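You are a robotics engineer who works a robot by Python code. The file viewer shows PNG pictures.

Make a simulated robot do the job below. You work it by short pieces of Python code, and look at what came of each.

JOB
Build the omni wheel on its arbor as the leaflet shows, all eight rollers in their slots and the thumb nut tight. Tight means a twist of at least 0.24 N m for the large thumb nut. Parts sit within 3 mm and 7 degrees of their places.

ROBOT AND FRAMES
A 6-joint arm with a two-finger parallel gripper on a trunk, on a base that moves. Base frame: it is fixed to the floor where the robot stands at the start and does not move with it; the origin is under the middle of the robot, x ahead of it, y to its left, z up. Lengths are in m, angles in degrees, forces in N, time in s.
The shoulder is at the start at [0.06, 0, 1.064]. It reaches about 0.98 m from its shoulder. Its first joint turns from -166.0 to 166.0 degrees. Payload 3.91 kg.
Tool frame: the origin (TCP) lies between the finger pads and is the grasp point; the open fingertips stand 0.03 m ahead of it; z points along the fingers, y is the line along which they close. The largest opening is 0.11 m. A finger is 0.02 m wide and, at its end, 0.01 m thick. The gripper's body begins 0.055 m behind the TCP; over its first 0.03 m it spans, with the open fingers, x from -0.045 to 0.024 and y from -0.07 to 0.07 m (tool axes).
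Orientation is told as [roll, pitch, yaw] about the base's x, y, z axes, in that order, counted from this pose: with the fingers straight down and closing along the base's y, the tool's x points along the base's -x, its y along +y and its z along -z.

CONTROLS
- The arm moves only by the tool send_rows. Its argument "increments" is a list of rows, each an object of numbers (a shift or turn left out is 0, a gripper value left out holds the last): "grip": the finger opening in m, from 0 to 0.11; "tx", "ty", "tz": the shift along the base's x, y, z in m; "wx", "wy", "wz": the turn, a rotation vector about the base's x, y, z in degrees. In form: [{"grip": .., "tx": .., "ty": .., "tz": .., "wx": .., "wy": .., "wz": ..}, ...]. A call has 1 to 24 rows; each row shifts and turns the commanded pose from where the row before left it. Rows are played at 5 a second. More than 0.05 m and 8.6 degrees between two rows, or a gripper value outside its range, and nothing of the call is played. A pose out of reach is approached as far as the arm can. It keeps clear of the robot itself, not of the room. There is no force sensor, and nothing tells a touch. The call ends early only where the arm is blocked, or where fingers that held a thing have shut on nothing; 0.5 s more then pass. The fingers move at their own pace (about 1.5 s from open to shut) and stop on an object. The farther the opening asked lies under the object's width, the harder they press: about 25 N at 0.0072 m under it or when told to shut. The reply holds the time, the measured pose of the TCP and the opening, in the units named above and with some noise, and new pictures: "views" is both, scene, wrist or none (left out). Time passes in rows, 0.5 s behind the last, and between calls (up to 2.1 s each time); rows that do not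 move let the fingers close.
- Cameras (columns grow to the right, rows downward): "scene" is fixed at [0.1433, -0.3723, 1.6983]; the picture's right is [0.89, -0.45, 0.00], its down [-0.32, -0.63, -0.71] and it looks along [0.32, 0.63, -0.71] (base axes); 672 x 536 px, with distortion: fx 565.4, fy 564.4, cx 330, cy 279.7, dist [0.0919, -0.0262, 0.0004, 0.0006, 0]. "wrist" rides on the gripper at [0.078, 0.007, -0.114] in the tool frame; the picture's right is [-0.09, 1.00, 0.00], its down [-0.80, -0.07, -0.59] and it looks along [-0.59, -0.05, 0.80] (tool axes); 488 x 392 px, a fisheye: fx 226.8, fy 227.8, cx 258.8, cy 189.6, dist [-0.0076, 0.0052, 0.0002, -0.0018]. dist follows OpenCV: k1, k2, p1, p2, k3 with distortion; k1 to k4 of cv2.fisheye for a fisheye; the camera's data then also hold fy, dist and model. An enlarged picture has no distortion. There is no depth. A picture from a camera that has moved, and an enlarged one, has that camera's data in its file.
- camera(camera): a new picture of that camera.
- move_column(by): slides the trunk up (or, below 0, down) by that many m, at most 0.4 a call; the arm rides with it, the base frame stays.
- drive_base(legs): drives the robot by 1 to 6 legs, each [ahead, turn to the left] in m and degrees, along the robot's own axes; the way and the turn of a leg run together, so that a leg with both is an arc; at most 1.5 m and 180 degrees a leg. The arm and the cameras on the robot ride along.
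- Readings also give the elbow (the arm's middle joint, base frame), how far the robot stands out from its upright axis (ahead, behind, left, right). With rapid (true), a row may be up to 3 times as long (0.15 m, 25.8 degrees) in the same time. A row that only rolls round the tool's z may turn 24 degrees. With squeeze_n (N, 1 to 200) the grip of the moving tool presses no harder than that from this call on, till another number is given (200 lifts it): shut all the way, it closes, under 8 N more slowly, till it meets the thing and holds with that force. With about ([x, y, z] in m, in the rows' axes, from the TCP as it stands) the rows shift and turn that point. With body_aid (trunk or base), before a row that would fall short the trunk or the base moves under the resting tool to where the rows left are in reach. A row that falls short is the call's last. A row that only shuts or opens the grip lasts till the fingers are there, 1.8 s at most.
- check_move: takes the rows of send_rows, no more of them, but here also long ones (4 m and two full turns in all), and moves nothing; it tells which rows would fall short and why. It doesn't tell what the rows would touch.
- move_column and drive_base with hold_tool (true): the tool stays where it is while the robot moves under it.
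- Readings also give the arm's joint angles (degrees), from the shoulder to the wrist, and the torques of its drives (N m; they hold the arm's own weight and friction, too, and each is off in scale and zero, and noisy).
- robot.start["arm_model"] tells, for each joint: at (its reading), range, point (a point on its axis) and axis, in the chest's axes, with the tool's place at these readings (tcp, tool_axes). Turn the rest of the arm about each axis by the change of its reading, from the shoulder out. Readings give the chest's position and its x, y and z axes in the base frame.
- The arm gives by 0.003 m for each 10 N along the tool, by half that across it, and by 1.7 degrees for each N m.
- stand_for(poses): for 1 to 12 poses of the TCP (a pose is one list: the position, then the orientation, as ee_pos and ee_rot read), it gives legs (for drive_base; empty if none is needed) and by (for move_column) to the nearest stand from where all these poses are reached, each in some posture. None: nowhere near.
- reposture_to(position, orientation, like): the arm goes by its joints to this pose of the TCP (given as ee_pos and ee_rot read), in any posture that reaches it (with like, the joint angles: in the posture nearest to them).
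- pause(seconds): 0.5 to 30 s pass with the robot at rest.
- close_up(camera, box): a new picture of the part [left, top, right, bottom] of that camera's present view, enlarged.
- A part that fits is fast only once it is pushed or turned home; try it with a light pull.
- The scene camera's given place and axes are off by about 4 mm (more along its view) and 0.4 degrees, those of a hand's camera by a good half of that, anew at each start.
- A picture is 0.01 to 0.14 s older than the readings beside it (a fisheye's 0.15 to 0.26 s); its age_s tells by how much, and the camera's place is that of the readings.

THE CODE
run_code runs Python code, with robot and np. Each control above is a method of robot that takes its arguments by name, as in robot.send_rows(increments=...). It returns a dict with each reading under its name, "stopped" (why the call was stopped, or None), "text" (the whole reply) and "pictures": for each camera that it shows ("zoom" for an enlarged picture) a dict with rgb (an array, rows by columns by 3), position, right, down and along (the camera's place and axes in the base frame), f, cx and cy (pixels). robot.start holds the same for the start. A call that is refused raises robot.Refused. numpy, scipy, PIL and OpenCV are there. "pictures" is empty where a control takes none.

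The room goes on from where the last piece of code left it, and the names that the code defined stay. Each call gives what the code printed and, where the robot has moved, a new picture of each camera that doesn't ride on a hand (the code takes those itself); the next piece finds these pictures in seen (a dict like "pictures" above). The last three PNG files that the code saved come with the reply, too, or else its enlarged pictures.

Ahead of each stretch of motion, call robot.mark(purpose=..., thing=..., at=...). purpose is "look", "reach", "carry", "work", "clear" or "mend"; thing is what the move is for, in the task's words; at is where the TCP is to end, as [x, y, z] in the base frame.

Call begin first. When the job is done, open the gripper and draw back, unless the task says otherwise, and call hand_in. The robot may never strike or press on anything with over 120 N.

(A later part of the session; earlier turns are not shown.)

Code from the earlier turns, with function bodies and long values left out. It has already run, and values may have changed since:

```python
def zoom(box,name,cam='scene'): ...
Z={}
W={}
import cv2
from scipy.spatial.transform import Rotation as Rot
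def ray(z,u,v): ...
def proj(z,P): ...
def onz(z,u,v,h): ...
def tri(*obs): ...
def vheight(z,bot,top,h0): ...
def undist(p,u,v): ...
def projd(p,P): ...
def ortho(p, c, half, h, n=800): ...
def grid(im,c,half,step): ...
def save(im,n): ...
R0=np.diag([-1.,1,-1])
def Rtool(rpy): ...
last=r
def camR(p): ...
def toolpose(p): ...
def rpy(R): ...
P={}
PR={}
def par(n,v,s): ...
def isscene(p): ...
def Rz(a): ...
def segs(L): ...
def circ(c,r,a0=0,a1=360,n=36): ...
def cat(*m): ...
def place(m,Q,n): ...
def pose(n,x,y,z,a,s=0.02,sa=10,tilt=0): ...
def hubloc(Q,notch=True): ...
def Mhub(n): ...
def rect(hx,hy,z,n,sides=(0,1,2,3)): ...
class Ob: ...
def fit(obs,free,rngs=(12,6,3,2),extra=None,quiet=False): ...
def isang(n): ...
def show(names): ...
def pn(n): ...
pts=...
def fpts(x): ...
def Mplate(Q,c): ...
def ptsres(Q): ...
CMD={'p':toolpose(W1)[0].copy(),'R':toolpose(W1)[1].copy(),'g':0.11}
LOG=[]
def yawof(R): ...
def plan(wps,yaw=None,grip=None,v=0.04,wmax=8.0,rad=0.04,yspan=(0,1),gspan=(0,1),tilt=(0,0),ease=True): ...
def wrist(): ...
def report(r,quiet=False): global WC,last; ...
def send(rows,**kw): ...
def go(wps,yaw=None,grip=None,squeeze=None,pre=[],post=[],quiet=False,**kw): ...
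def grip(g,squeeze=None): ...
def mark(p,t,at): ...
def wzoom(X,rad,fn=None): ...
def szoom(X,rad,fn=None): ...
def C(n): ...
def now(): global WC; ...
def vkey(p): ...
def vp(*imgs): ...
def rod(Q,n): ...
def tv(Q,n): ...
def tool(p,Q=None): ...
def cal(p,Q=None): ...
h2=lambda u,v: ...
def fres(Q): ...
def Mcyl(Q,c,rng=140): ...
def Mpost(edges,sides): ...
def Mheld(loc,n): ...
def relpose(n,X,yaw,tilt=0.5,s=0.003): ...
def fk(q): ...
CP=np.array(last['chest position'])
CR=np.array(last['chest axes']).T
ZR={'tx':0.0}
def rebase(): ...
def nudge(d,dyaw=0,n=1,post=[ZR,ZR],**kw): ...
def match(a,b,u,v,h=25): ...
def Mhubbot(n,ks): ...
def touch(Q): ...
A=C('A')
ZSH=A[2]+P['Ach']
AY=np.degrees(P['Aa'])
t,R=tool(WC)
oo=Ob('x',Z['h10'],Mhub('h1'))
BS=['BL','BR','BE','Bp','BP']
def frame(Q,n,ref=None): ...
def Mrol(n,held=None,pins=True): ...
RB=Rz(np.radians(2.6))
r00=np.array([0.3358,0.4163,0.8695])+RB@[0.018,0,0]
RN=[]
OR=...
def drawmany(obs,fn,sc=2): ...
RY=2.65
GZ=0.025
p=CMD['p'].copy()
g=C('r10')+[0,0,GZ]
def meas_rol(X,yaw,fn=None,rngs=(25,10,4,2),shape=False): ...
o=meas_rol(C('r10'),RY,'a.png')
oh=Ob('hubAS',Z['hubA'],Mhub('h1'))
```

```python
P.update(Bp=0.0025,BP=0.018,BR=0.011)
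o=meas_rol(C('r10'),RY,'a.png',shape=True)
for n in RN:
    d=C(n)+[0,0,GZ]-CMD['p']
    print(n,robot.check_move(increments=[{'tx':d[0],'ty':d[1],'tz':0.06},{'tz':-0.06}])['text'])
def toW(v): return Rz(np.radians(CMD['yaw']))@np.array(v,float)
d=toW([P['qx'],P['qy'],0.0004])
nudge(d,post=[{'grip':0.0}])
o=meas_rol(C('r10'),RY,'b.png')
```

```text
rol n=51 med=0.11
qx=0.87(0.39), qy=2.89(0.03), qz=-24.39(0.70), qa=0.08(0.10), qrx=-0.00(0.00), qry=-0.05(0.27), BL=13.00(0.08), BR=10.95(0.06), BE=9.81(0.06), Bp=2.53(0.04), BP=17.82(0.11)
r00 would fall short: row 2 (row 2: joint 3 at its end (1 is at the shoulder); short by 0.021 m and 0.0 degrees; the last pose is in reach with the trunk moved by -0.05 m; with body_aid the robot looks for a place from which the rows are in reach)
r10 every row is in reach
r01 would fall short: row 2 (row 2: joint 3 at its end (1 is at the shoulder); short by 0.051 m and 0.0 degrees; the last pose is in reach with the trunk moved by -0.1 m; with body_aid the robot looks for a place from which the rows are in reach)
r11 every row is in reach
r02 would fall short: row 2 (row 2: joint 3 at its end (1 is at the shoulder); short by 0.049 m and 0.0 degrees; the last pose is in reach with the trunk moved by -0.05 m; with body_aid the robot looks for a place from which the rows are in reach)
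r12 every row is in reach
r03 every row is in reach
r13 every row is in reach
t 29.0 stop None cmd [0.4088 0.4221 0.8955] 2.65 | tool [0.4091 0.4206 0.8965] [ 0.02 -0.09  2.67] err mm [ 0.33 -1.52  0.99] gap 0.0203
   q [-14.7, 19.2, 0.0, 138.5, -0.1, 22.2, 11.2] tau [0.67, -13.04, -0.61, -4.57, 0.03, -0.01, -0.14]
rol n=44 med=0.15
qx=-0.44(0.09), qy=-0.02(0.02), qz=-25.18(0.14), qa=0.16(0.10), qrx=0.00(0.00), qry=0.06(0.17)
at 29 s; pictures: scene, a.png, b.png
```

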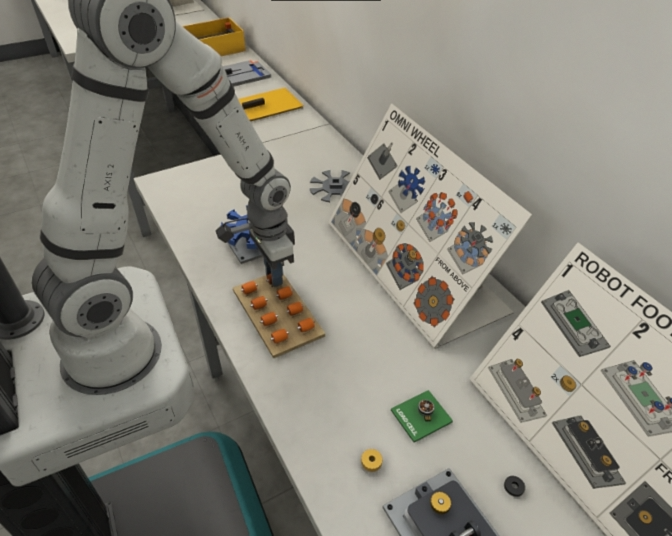

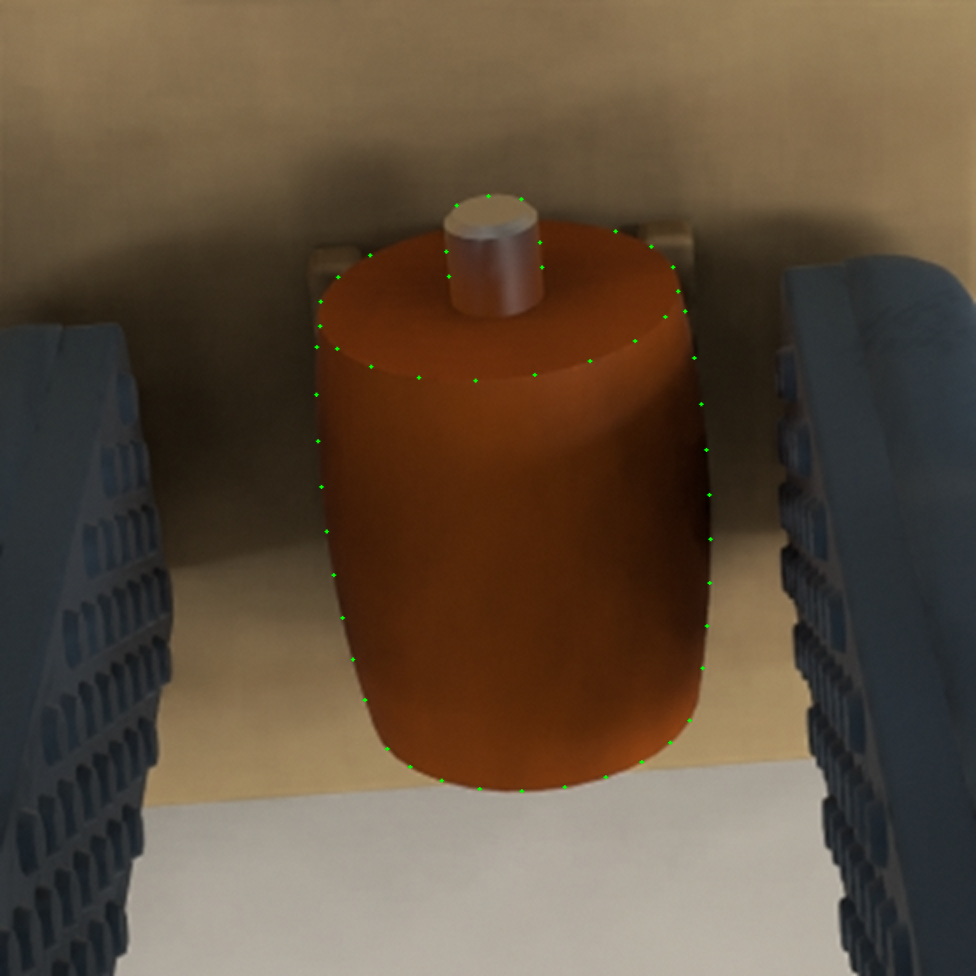

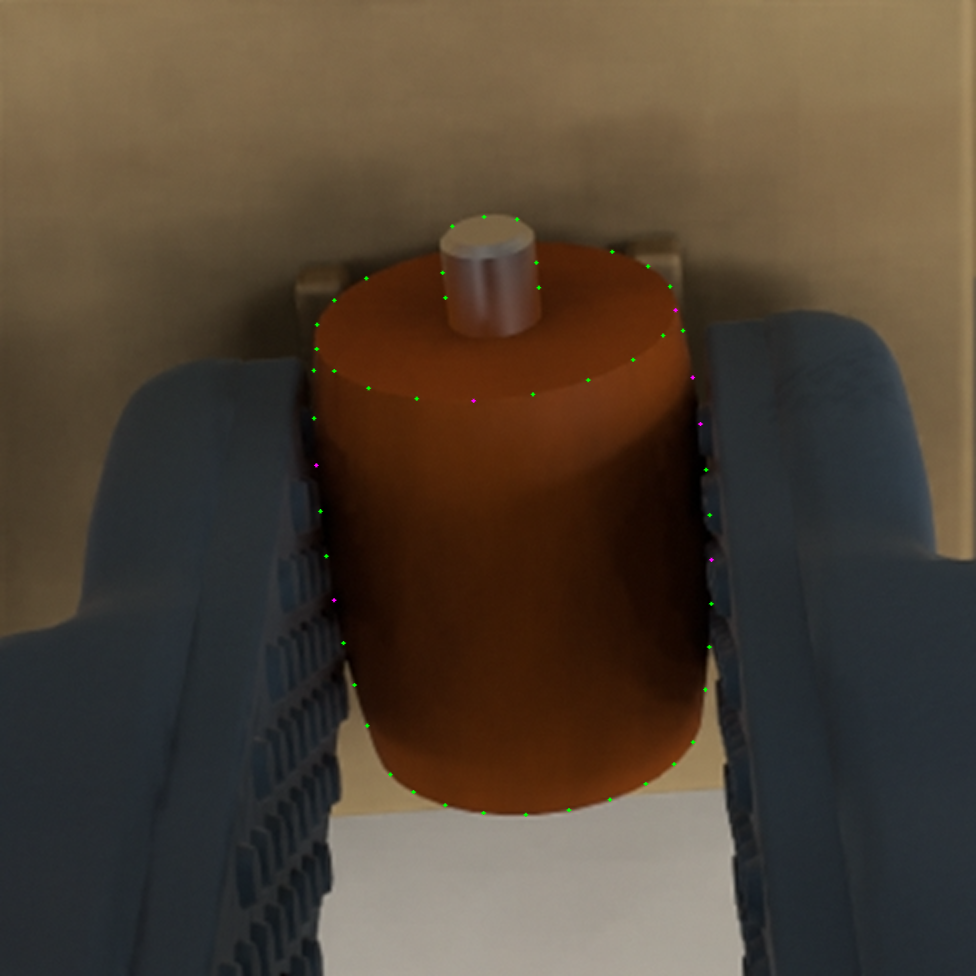

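```python
HC=np.array([0.4179,0.5681,0.9033]);HY=2.68;RS=0.0601
def slot(k): return HC+Rz(np.radians(HY+45*k))@[RS,0,0]
PSI={2:0,6:0,1:-45,5:-45,3:45,7:45,0:-90,4:-90}
def bluemask(img):
    a=img['rgb'].astype(int);m=((a[...,2]>1.38*a[...,1])&(a[...,2]>35)).astype(np.uint8);m=cv2.dilate(m,np.ones((5,5),np.uint8))
    def f(p,u,c):
        i=np.clip(np.round(u).astype(int),0,[m.shape[1]-1,m.shape[0]-1]);return m[i[:,1],i[:,0]]>0
    return f
HV=[]
def meas_hub(fn=None):
    z=wzoom(HC,0.07);t,R=tool(z);relpose('g',HC,HY,tilt=0.2,s=0.002)
    rv=Rot.from_matrix((R@R0).T@Rz(np.radians(yawof(R)))).as_rotvec()
    par('grx',rv[0],np.radians(0.2));par('gry',rv[1],np.radians(0.2));g0=C('g')
    o=Ob('hub',z,Mheld(hubloc,'g'),mask=bluemask(z));fit([o],pn('g'),rngs=(10,5,3,2),quiet=True)
    print('   hub n=%d med=%.2f'%(o.ok.sum(),np.median(np.abs(o.res(P)))),'vision-reading (world mm)',(R@R0@(g0-C('g'))*1e3).round(2))
    if fn:o.draw(fn)
    HV.append(z);return o
def held_rol(fn=None):
    t,R=tool(WC);return meas_rol(t+R@R0@C('q'),yawof(R)+np.degrees(P['qa']),fn,rngs=(8,6,4,2))
def slot_err(k,fa=None,fb=None):
    held_rol(fa);meas_hub(fb)
    og,Rg=frame(P,'g');oq,Rq=frame(P,'q');Rs=Rg@Rz(np.radians(45*k))
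    e=Rs.T@(oq-og)-[RS,0,0];ax=Rs.T@Rq[:,0];ax*=np.sign(ax[1])
    dy=np.degrees(np.arctan2(-ax[0],ax[1]))
    print('   SLOT',k,'radial %.2f tang %.2f z %.2f mm, yaw %.2f tilt %.2f'%(*(e*1e3),dy,np.degrees(ax[2])))
    return Rz(np.radians(HY+45*k))@e,dy,e
def seg_d(a,b,c):
    a,b,c=a[:2],b[:2],c[:2];t=np.clip((c-a)@(b-a)/((b-a)@(b-a)),0,1);return np.linalg.norm(a+t*(b-a)-c)
OFF=np.array([0.0003,0.0006,0.0])
def carry(i,k):
    p=CMD['p'].copy();yaw=HY+PSI[k]
    s=slot(k)-Rz(np.radians(yaw))@C('q')+OFF
    mark('carry','roller %d into its slot'%i,s+[0,0,-0.003])
    h=s+[0,0,0.0145];zc=0.995 if seg_d(p,h,HC)<0.045 else 0.97
    go([[p[0],p[1],max(0.962,zc-0.015)],[h[0],h[1],zc],h],yaw=yaw,v=0.04,rad=[0.045,0.022],yspan=(0.1,0.93),post=[ZR,ZR])
carry(1,2)
E,dy,e=slot_err(2,'a.png','b.png')
zz=szoom(slot(2),0.035,'c.png')
```

```text
t 31.5 stop None cmd [0.4158 0.6288 0.943 ] 2.68 | tool [0.413  0.6262 0.9452] [-0.05 -0.19  2.54] err mm [-2.81 -2.59  2.19] gap 0.0203
   q [-41.4, 22.1, 0.0, 120.0, -0.1, 37.8, 37.8] tau [1.07, -16.9, -0.58, -5.92, 0.04, 0.09, -0.19]
rol n=42 med=0.12
qx=-0.30(0.08), qy=0.02(0.02), qz=-25.25(0.15), qa=0.18(0.11), qrx=-0.00(0.00), qry=-0.06(0.15)
   hub n=176 med=0.11 vision-reading (world mm) [-0.03  0.6   1.01]
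   SLOT 2 radial -1.28 tang 2.40 z 17.69 mm, yaw 0.08 tilt -0.16
at 32 s; pictures: scene, a.png, b.png, c.png
```

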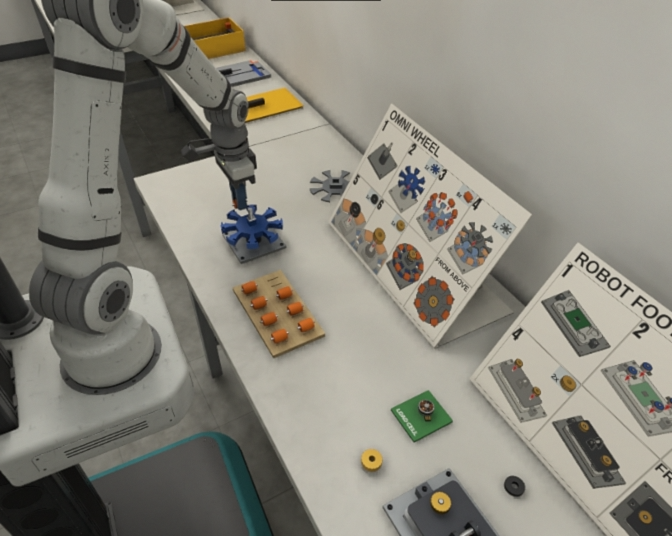

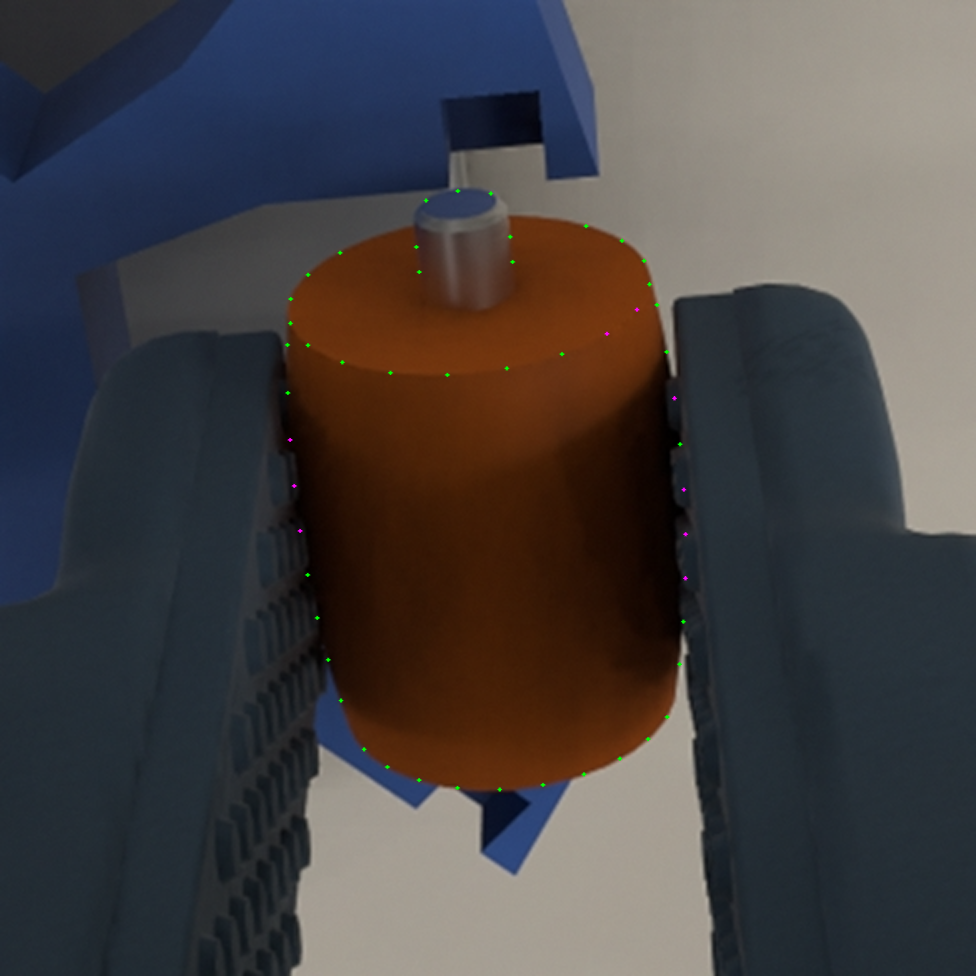

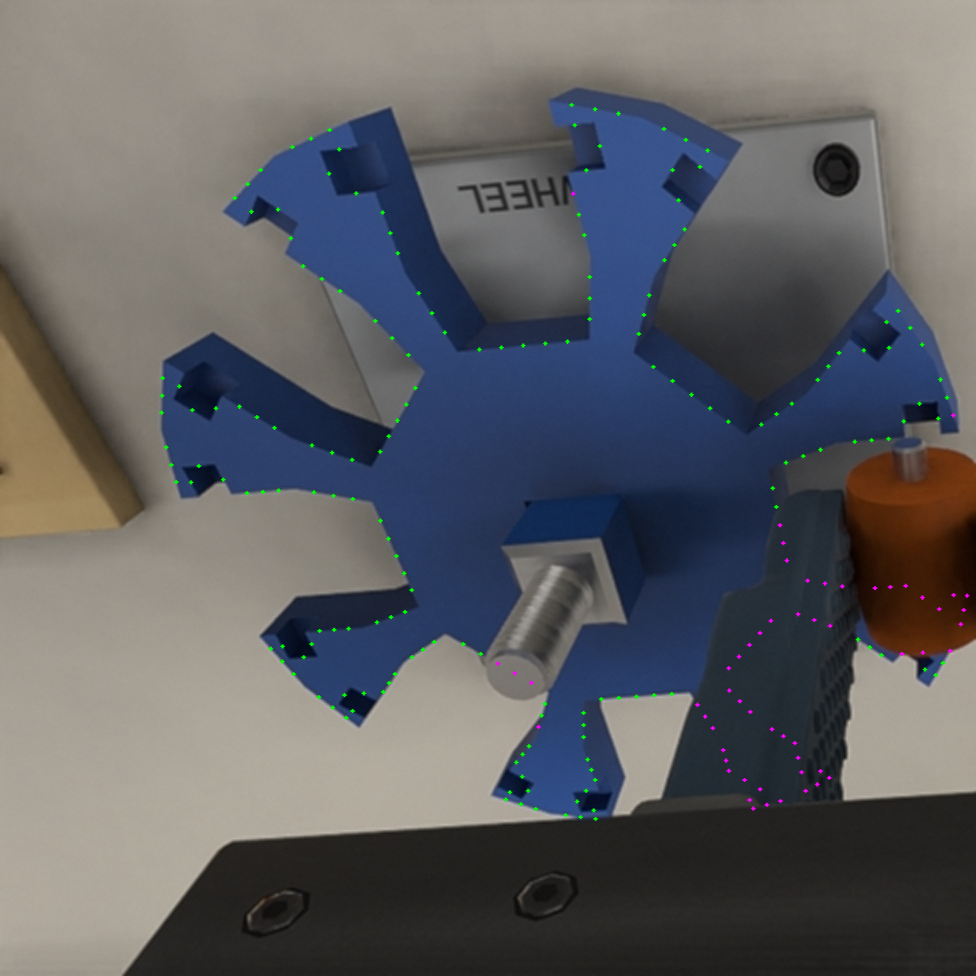

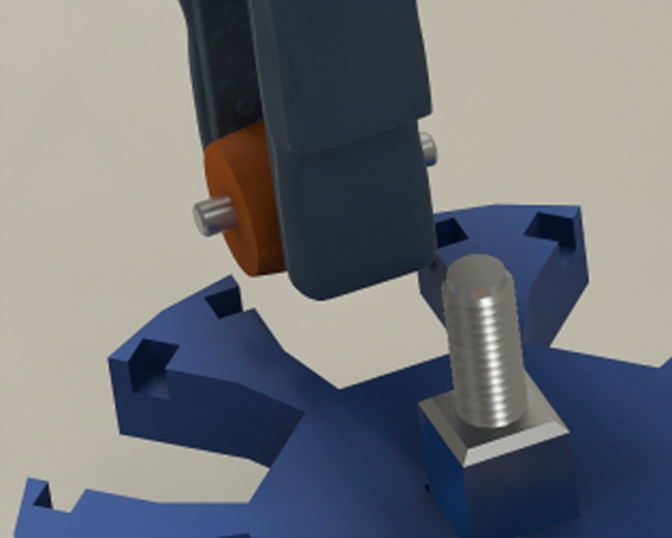

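```python
now()
c=cal(zz);top=onz(c,131,365,HC[2]);print(vheight(c,(135,393),(131,365),HC[2]-0.005),vheight(c,(176,397),(171,368),HC[2]-0.005))
r=robot.pause(seconds=0.5);report(r)
E,dy,e=slot_err(2)
for L in LOG:
    p,R=fk(L[6]);print('fk-cmd',((CP+CR@p-L[4])*1e3).round(1),'ee-cmd',((np.array(L[0])-L[4])*1e3).round(1),'cam-cmd',((L[2]-L[4])*1e3).round(1))
print(last['text'])
```

```text
now [0.413  0.6262 0.9452] [-0.05 -0.19  2.54] err mm [-2.81 -2.59  2.19]
(np.float64(0.0051033045788195786), array([ 0.0001, -0.    ])) (np.float64(0.005308027595402054), array([-0.0001,  0.    ]))
t 32.0 stop None cmd [0.4158 0.6288 0.943 ] 2.68 | tool [0.413  0.6261 0.9454] [-0.07 -0.18  2.54] err mm [-2.82 -2.64  2.39] gap 0.0203
   q [-41.4, 22.1, 0.0, 120.0, -0.1, 37.8, 37.8] tau [0.93, -16.76, -0.57, -6.37, -0.01, 0.1, -0.13]
rol n=42 med=0.14
qx=-0.31(0.08), qy=0.02(0.02), qz=-25.25(0.14), qa=0.17(0.11), qrx=-0.00(0.00), qry=-0.05(0.16)
   hub n=178 med=0.13 vision-reading (world mm) [0.3  0.17 0.6 ]
   SLOT 2 radial -1.78 tang 2.11 z 17.51 mm, yaw 0.07 tilt -0.16
fk-cmd [4.1 0.8 1.5] ee-cmd [ 2.9 -0.2  0.1] cam-cmd [2.9 0.3 0.7]
fk-cmd [-0.3  1.7  2. ] ee-cmd [-1.1  0.6  1.1] cam-cmd [-2.   1.2  0.8]
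fk-cmd [-2.6  1.2  2.6] ee-cmd [-3.2  0.7  2.4] cam-cmd [-3.9  0.7  2.2]
fk-cmd [-2.  -0.5  0.1] ee-cmd [-3.2 -1.  -1.2] cam-cmd [-4.1  0.2 -0. ]
fk-cmd [ 2.7 -0.1  0.6] ee-cmd [ 1.1 -1.1 -1.3] cam-cmd [ 0.1  0.1 -0.1]
fk-cmd [4.6 0.9 0.5] ee-cmd [ 3.9 -0.4 -0.3] cam-cmd [ 3.   0.5 -0.7]
fk-cmd [-0.3  0.1  1.1] ee-cmd [-1.2  0.   1.2] cam-cmd [-1.2 -0.8 -0.5]
fk-cmd [ 0.3 -0.4  0.6] ee-cmd [-1.3 -0.7 -0.5] cam-cmd [-1.  -1.6 -0.4]
fk-cmd [0.2 0.3 2.3] ee-cmd [-1.1  0.1  1. ] cam-cmd [-1.2 -1.7  1.1]
fk-cmd [ 0.8 -1.3  0.7] ee-cmd [-0.1 -2.2 -0.2] cam-cmd [-0.6 -1.2 -0.6]
fk-cmd [ 1.6 -0.8  1.5] ee-cmd [0.9 0.1 1. ] cam-cmd [ 0.3 -1.5  1. ]
fk-cmd [-1.4 -1.6  4.4] ee-cmd [-3.  -2.2  3.2] cam-cmd [-2.8 -2.6  2.2]
fk-cmd [-1.4 -1.6  4.4] ee-cmd [-3.1 -2.2  3.4] cam-cmd [-2.8 -2.6  2.4]
t: 32.0
ee_pos: [0.4127, 0.6266, 0.9464]
ee_rot: [0.1, -0.1, 2.7]
finger_gap: 0.0203
joint angles: [-41.4, 22.1, 0.0, 120.0, -0.1, 37.8, 37.8]
joint torques: [0.93, -16.76, -0.57, -6.37, -0.01, 0.1, -0.13]
elbow: [0.2159, 0.4625, 1.4173]
trunk travel left (down, up): [-0.489, 0.121]
robot x, y, heading: [0.0178, 0.3395, -1.1]
stands out: [0.453, 0.26, 0.352, 0.263]
chest position: [0.0166, 0.3396, 1.0638]
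chest axes: [[0.9999, -0.0169, -0.0001], [0.0169, 0.9999, -0.0001], [0.0001, 0.0001, 1.0]]
at 32 s; pictures: scene, 129_zoom.png, 130_zoom.png
```

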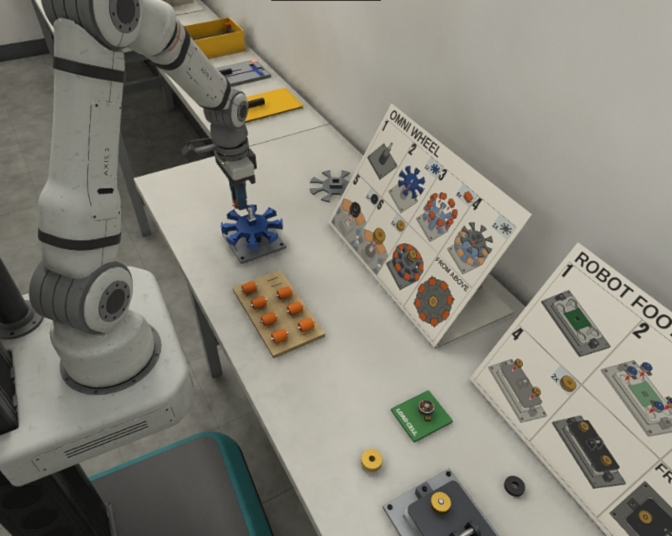

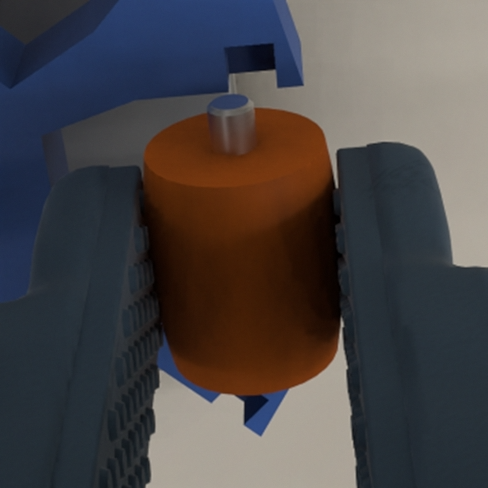

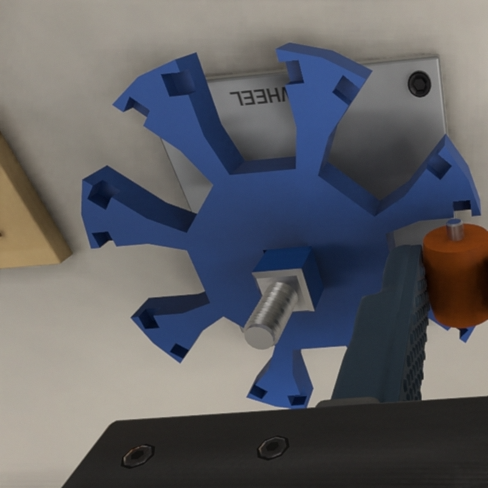

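```python
def step(E,z,n=2,dyaw=0,gain=1.0):
    # lateral correction in the first row, descent spread over n rows
    dz=z-E[2];rows=[{'tz':dz/n} for i in range(n)]
    rows[0].update(tx=-E[0]*gain,ty=-E[1]*gain,wz=dyaw)
    r=send(rows+[ZR]);CMD['p']=CMD['p']+[-E[0]*gain,-E[1]*gain,dz];CMD['yaw']+=dyaw;CMD['R']=Rz(np.radians(dyaw))@CMD['R'];report(r)
step(E,0.012,n=2)
E,dy,e=slot_err(2,'a.png')
```

```text
t 33.1 stop None cmd [0.4178 0.6307 0.9375] 2.68 | tool [0.4162 0.6279 0.9398] [-0.   -0.18  2.6 ] err mm [-1.65 -2.8   2.28] gap 0.0203
   q [-41.3, 23.3, 0.0, 119.5, -0.1, 37.1, 37.7] tau [1.17, -17.32, -0.54, -5.8, 0.1, 0.01, -0.14]
rol n=41 med=0.12
qx=-0.29(0.08), qy=0.02(0.02), qz=-25.28(0.14), qa=0.17(0.11), qrx=-0.00(0.00), qry=-0.03(0.16)
   hub n=177 med=0.12 vision-reading (world mm) [ 0.47  0.94 -0.95]
   SLOT 2 radial 0.60 tang -1.43 z 10.28 mm, yaw 0.08 tilt -0.12
at 33 s; pictures: scene, a.png
```

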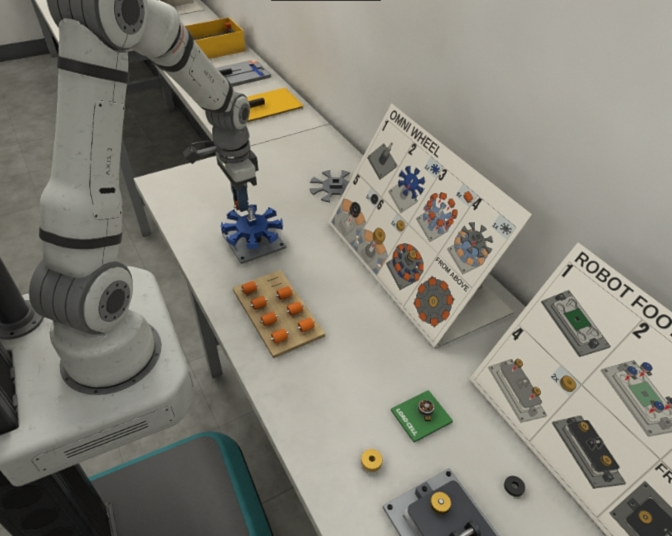

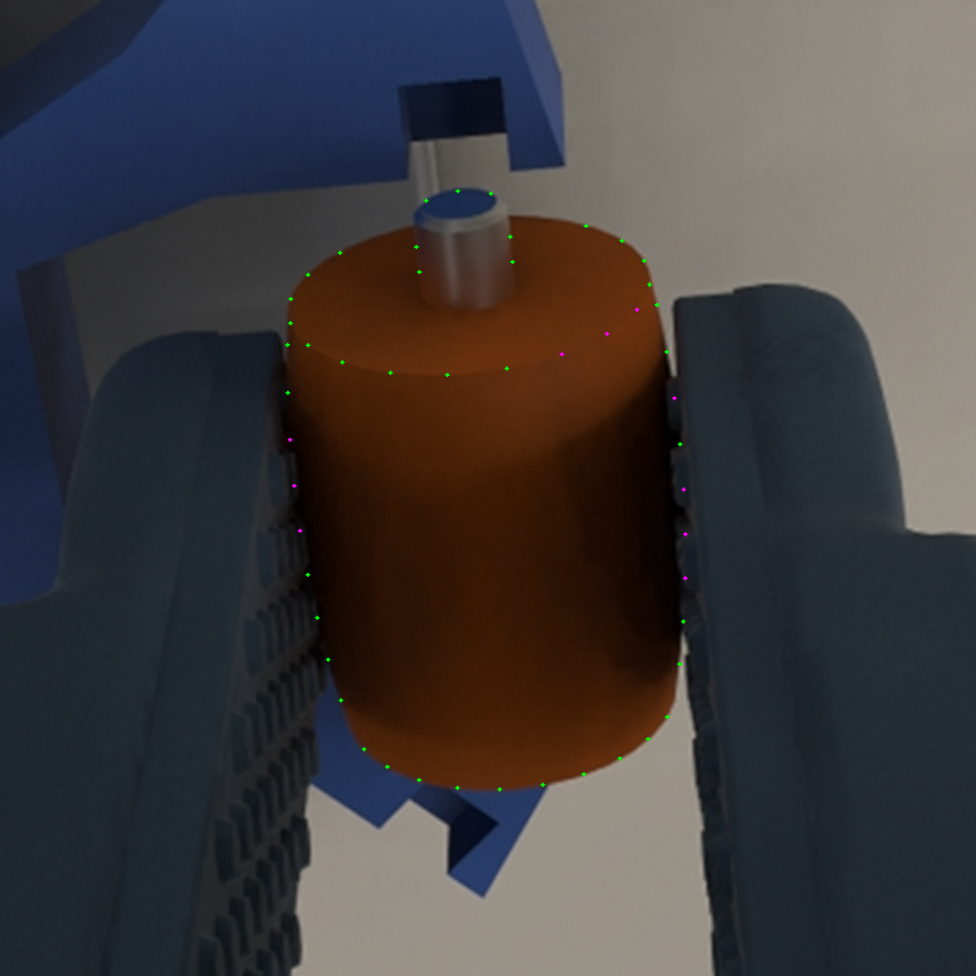

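```python
now()
E,dy,e=slot_err(2)
zz=szoom(slot(2),0.035)
def orangemask(img):
    a=img['rgb'].astype(int);m=((a[...,0]>1.7*a[...,1])&(a[...,0]>40)).astype(np.uint8);m=cv2.dilate(m,np.ones((5,5),np.uint8))
    def f(p,u,c):
        i=np.clip(np.round(u).astype(int),0,[m.shape[1]-1,m.shape[0]-1]);return m[i[:,1],i[:,0]]>0
    return f
pose('u',*(slot(2)+E),HY,s=0.002);ou=Ob('u',zz,Mrol('u'));oh=Ob('hubAS',zz,Mhub('h1'));drawmany([ou,oh],'a.png')
```

```text
now [0.4162 0.6279 0.9398] [-0.   -0.18  2.6 ] err mm [-1.65 -2.8   2.28]
rol n=42 med=0.12
qx=-0.30(0.08), qy=0.02(0.02), qz=-25.26(0.14), qa=0.17(0.11), qrx=-0.00(0.00), qry=-0.03(0.15)
   hub n=177 med=0.12 vision-reading (world mm) [ 0.47  0.94 -0.95]
   SLOT 2 radial 0.60 tang -1.43 z 10.29 mm, yaw 0.07 tilt -0.11
at 33 s; pictures: a.png
```

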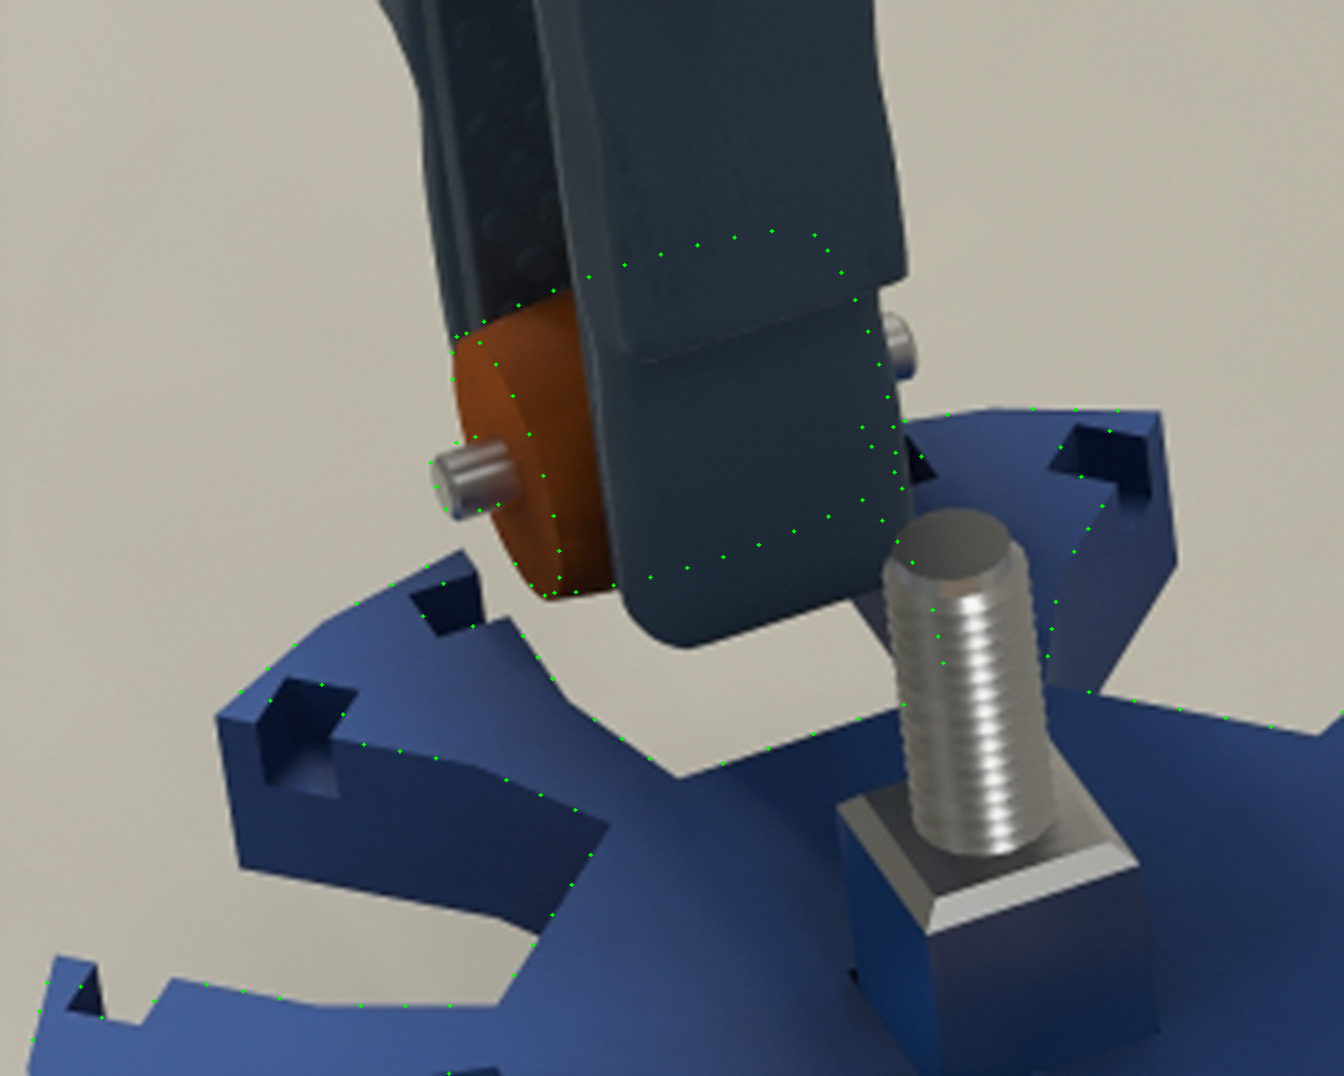

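```python
step(E,E[2],n=1,gain=0.9)
E,dy,e=slot_err(2,'a.png')
```

```text
t 33.5 stop None cmd [0.4166 0.6301 0.9375] 2.68 | tool [0.4142 0.6285 0.9388] [-0.05 -0.14  2.7 ] err mm [-2.36 -1.57  1.33] gap 0.0203
   q [-41.3, 23.2, 0.0, 119.7, -0.1, 37.0, 37.8] tau [0.78, -17.04, -0.66, -6.31, 0.01, 0.14, -0.16]
rol n=42 med=0.13
qx=-0.31(0.08), qy=0.02(0.02), qz=-25.26(0.14), qa=0.19(0.11), qrx=0.00(0.00), qry=-0.02(0.15)
   hub n=177 med=0.12 vision-reading (world mm) [ 2.1  -0.33 -0.14]
   SLOT 2 radial -0.05 tang -1.12 z 10.18 mm, yaw 0.09 tilt -0.09
at 34 s; pictures: scene, a.png
```

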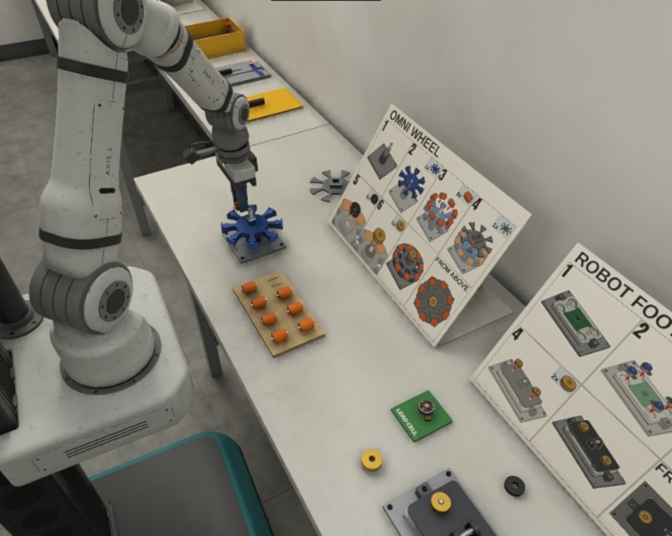

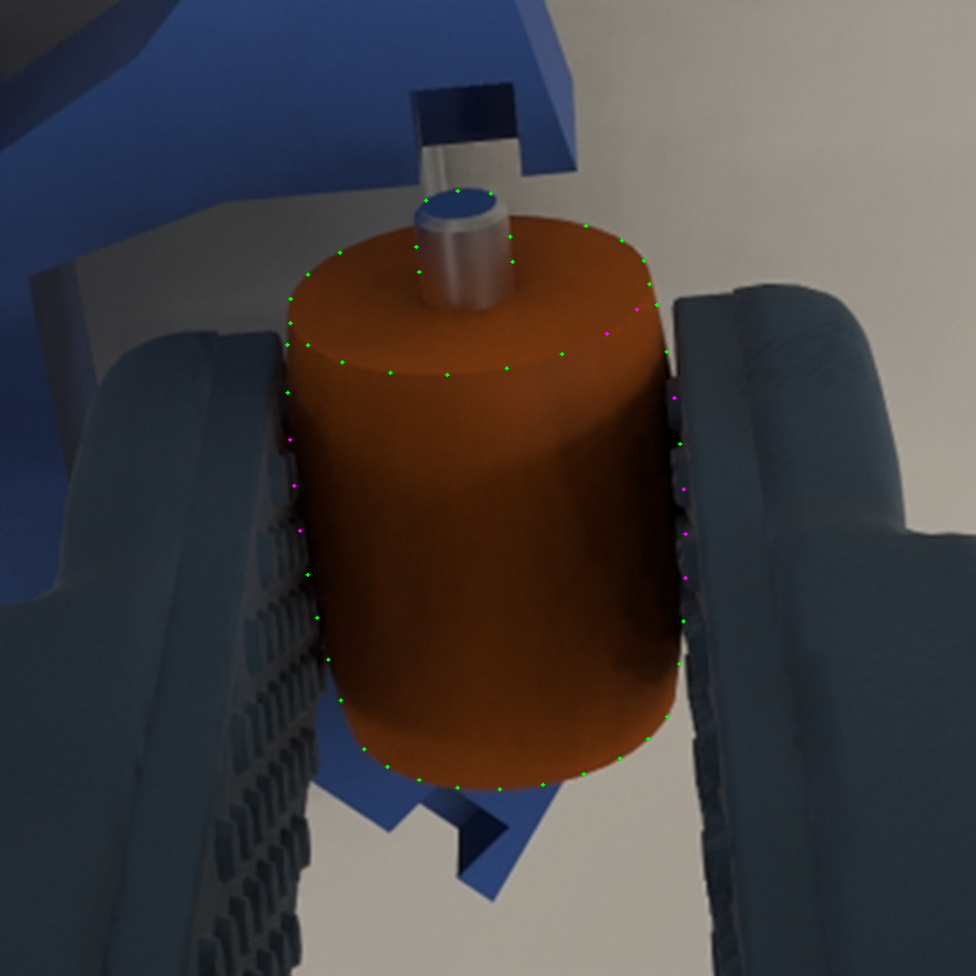

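```python
r=robot.pause(seconds=0.5);report(r)
E,dy,e=slot_err(2)
```

```text
t 34.0 stop None cmd [0.4166 0.6301 0.9375] 2.68 | tool [0.4144 0.6286 0.9388] [-0.05 -0.14  2.7 ] err mm [-2.18 -1.46  1.32] gap 0.0203
   q [-41.3, 23.2, 0.0, 119.7, -0.1, 37.0, 37.8] tau [0.78, -16.73, -0.71, -6.24, -0.03, 0.12, -0.14]
rol n=42 med=0.17
qx=-0.29(0.09), qy=0.02(0.02), qz=-25.27(0.14), qa=0.18(0.11), qrx=-0.00(0.00), qry=-0.08(0.16)
   hub n=177 med=0.12 vision-reading (world mm) [ 1.09 -0.67 -0.19]
   SLOT 2 radial -0.24 tang -0.30 z 10.10 mm, yaw 0.09 tilt -0.16
at 34 s; pictures: scene, 148_zoom.png, 149_zoom.png
```

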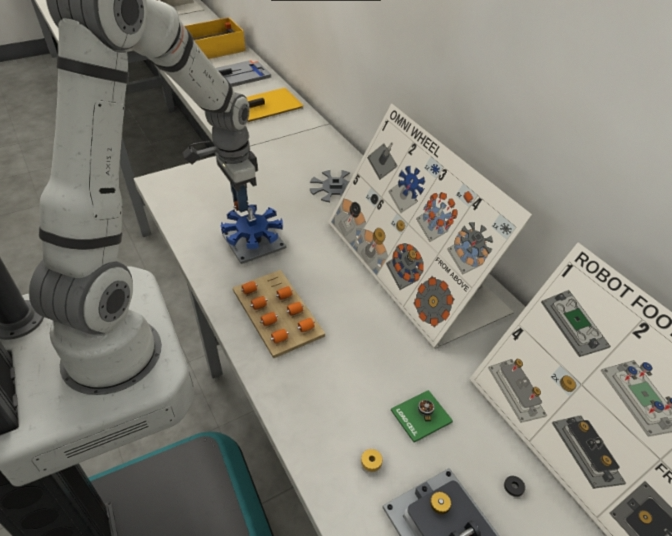

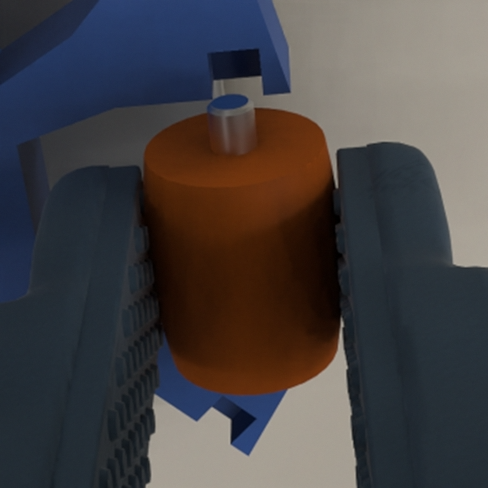

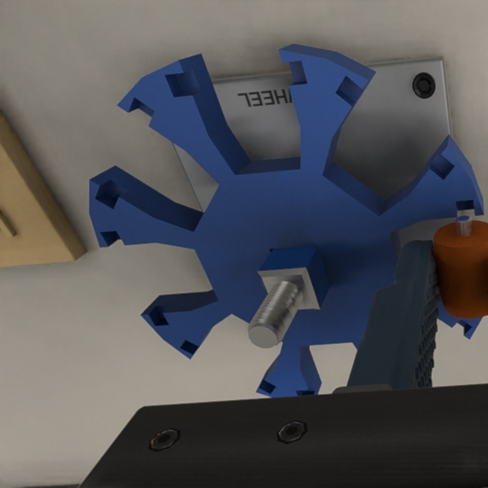

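```python
def step(E,z,prof=(1,),dyaw=0,gain=1.0,wait=True):
    dz=z-E[2];pr=np.array(prof,float)/sum(prof);rows=[{'tz':float(dz*a)} for a in pr]
    rows[0].update(tx=-E[0]*gain,ty=-E[1]*gain,wz=dyaw)
    r=send(rows);CMD['p']=CMD['p']+[-E[0]*gain,-E[1]*gain,dz];CMD['yaw']+=dyaw;CMD['R']=Rz(np.radians(dyaw))@CMD['R']
    if wait and not r['stopped']: r=robot.pause(seconds=0.5)
    report(r)
step(E,-0.0028,prof=(2,4,4,2,0.8))
E,dy,e=slot_err(2,'a.png')
zz=szoom(slot(2),0.035,'b.png')
```

```text
t 36.0 stop None cmd [0.4163 0.6303 0.9246] 2.68 | tool [0.4142 0.6296 0.9253] [-0.01 -0.18  2.7 ] err mm [-2.07 -0.72  0.69] gap 0.0203
   q [-41.6, 24.8, 0.0, 120.1, -0.1, 35.1, 38.0] tau [0.69, -16.84, -0.68, -5.95, -0.01, 0.07, -0.09]
rol n=37 med=0.26
qx=-0.41(0.12), qy=-0.01(0.02), qz=-25.04(0.18), qa=0.01(0.12), qrx=0.00(0.00), qry=-0.20(0.18)
   hub n=170 med=0.27 vision-reading (world mm) [ 0.64 -1.09 -0.99]
   SLOT 2 radial 0.37 tang 0.20 z -3.59 mm, yaw -0.31 tilt -0.30
at 36 s; pictures: scene, a.png, b.png
```

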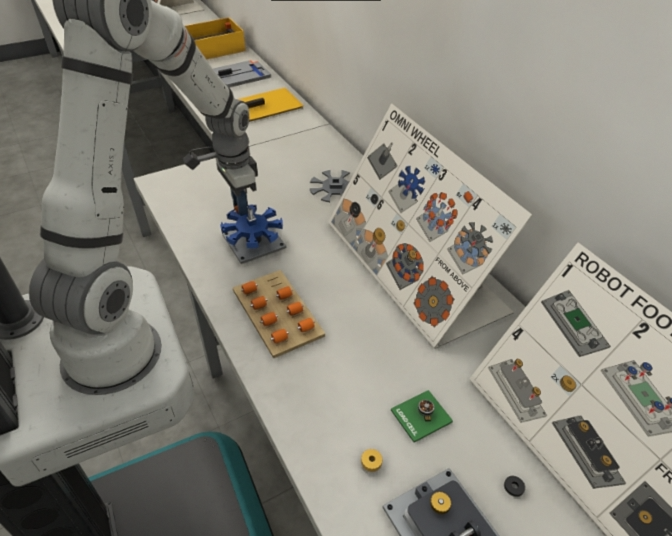

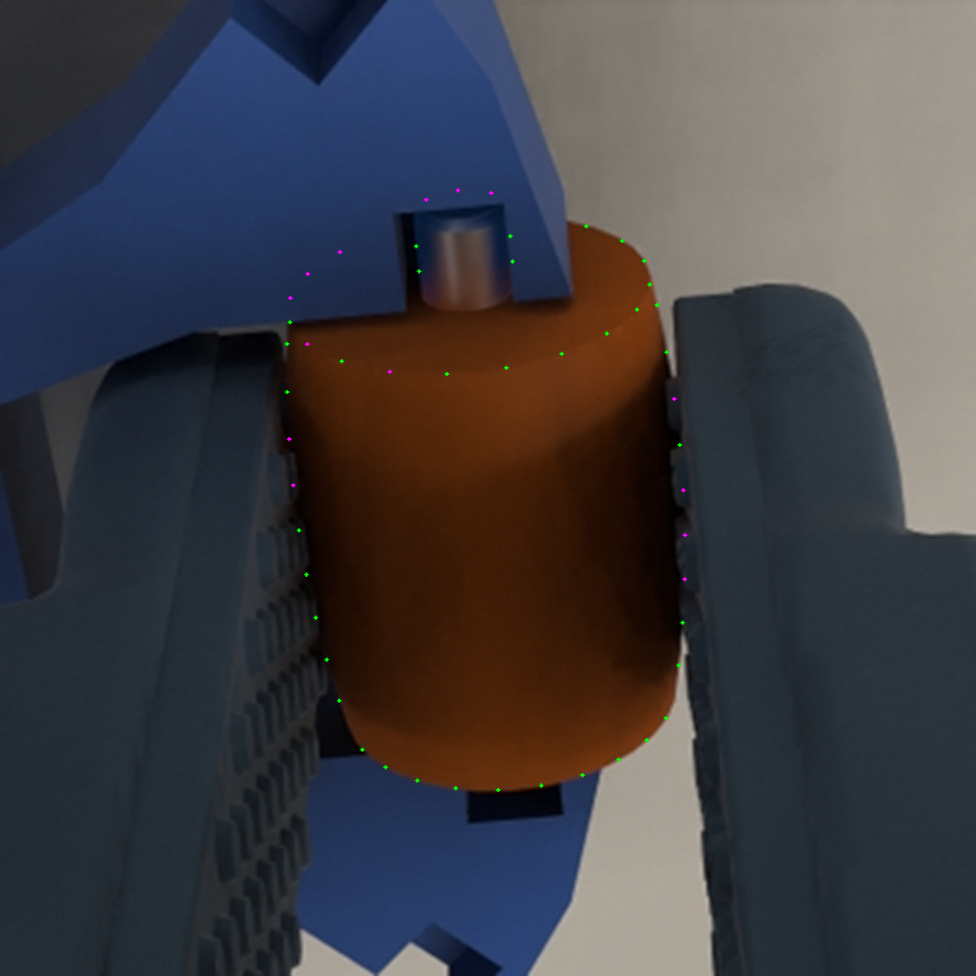

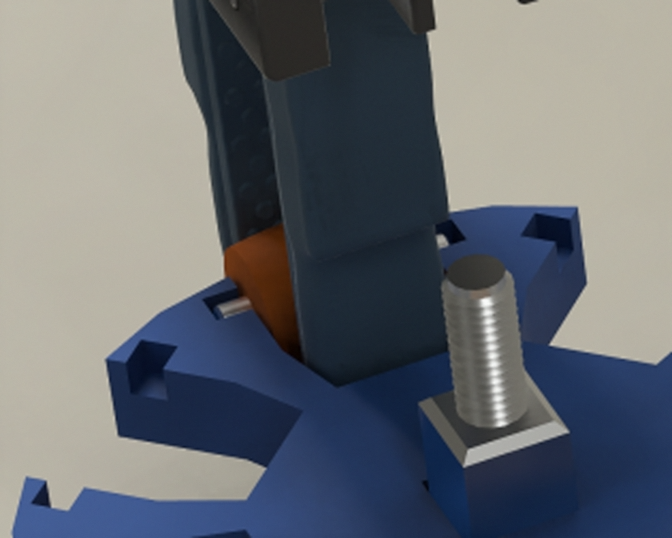

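```python
POFF=np.array([0.0005,0.0027,0.0002])
def gotail(wps,tail=(0.004,0.0015,0.0005),wait=True,**kw):
    wps=[np.array(w,float) for w in wps];wps[-1]=wps[-1]+[0,0,sum(tail)]
    sq=kw.pop('squeeze',None)
    rows,p,R,y=plan(wps,**kw);r=send(rows+[{'tz':-a} for a in tail],**({'squeeze_n':sq} if sq else {}))
    CMD.update(p=p-[0,0,sum(tail)],R=R,yaw=y)
    if wait and not r['stopped']: r=robot.pause(seconds=0.5)
    report(r);return r
def release_and_reach(i,n):
    p=CMD['p'].copy()
    mark('clear','roller %d'%(i-1),p)
    send([{'grip':0.027}])
    g=C(n)+[0,0,GZ]+POFF
    mark('reach','roller %d'%i,g)
    zc=0.992 if seg_d(p,g,HC)<0.05 else 0.972
    gotail([[p[0],p[1],zc],[g[0],g[1],zc-0.02],g],yaw=RY,grip=0.036,gspan=(0.2,1),yspan=(0.12,0.85),v=0.04,rad=[0.02,0.045],wait=False)
    return meas_rol(C(n),RY,'a.png')
o=release_and_reach(2,'r11')
zz=szoom(HC,0.065,'b.png')
```

```text
t 39.6 stop None cmd [0.4108 0.3738 0.8953] 2.65 | tool [0.4097 0.3735 0.8964] [-0.04 -0.21  2.64] err mm [-1.15 -0.29  1.06] gap 0.0356
   q [-6.7, 18.8, 0.0, 139.7, 0.0, 21.4, 3.1] tau [0.56, -14.01, -0.69, -3.91, -0.05, 0.18, -0.07]
rol n=50 med=0.16
qx=0.41(0.09), qy=-1.15(0.02), qz=-24.70(0.14), qa=0.06(0.10), qrx=0.00(0.00), qry=-0.06(0.17)
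at 40 s; pictures: scene, a.png, b.png
```

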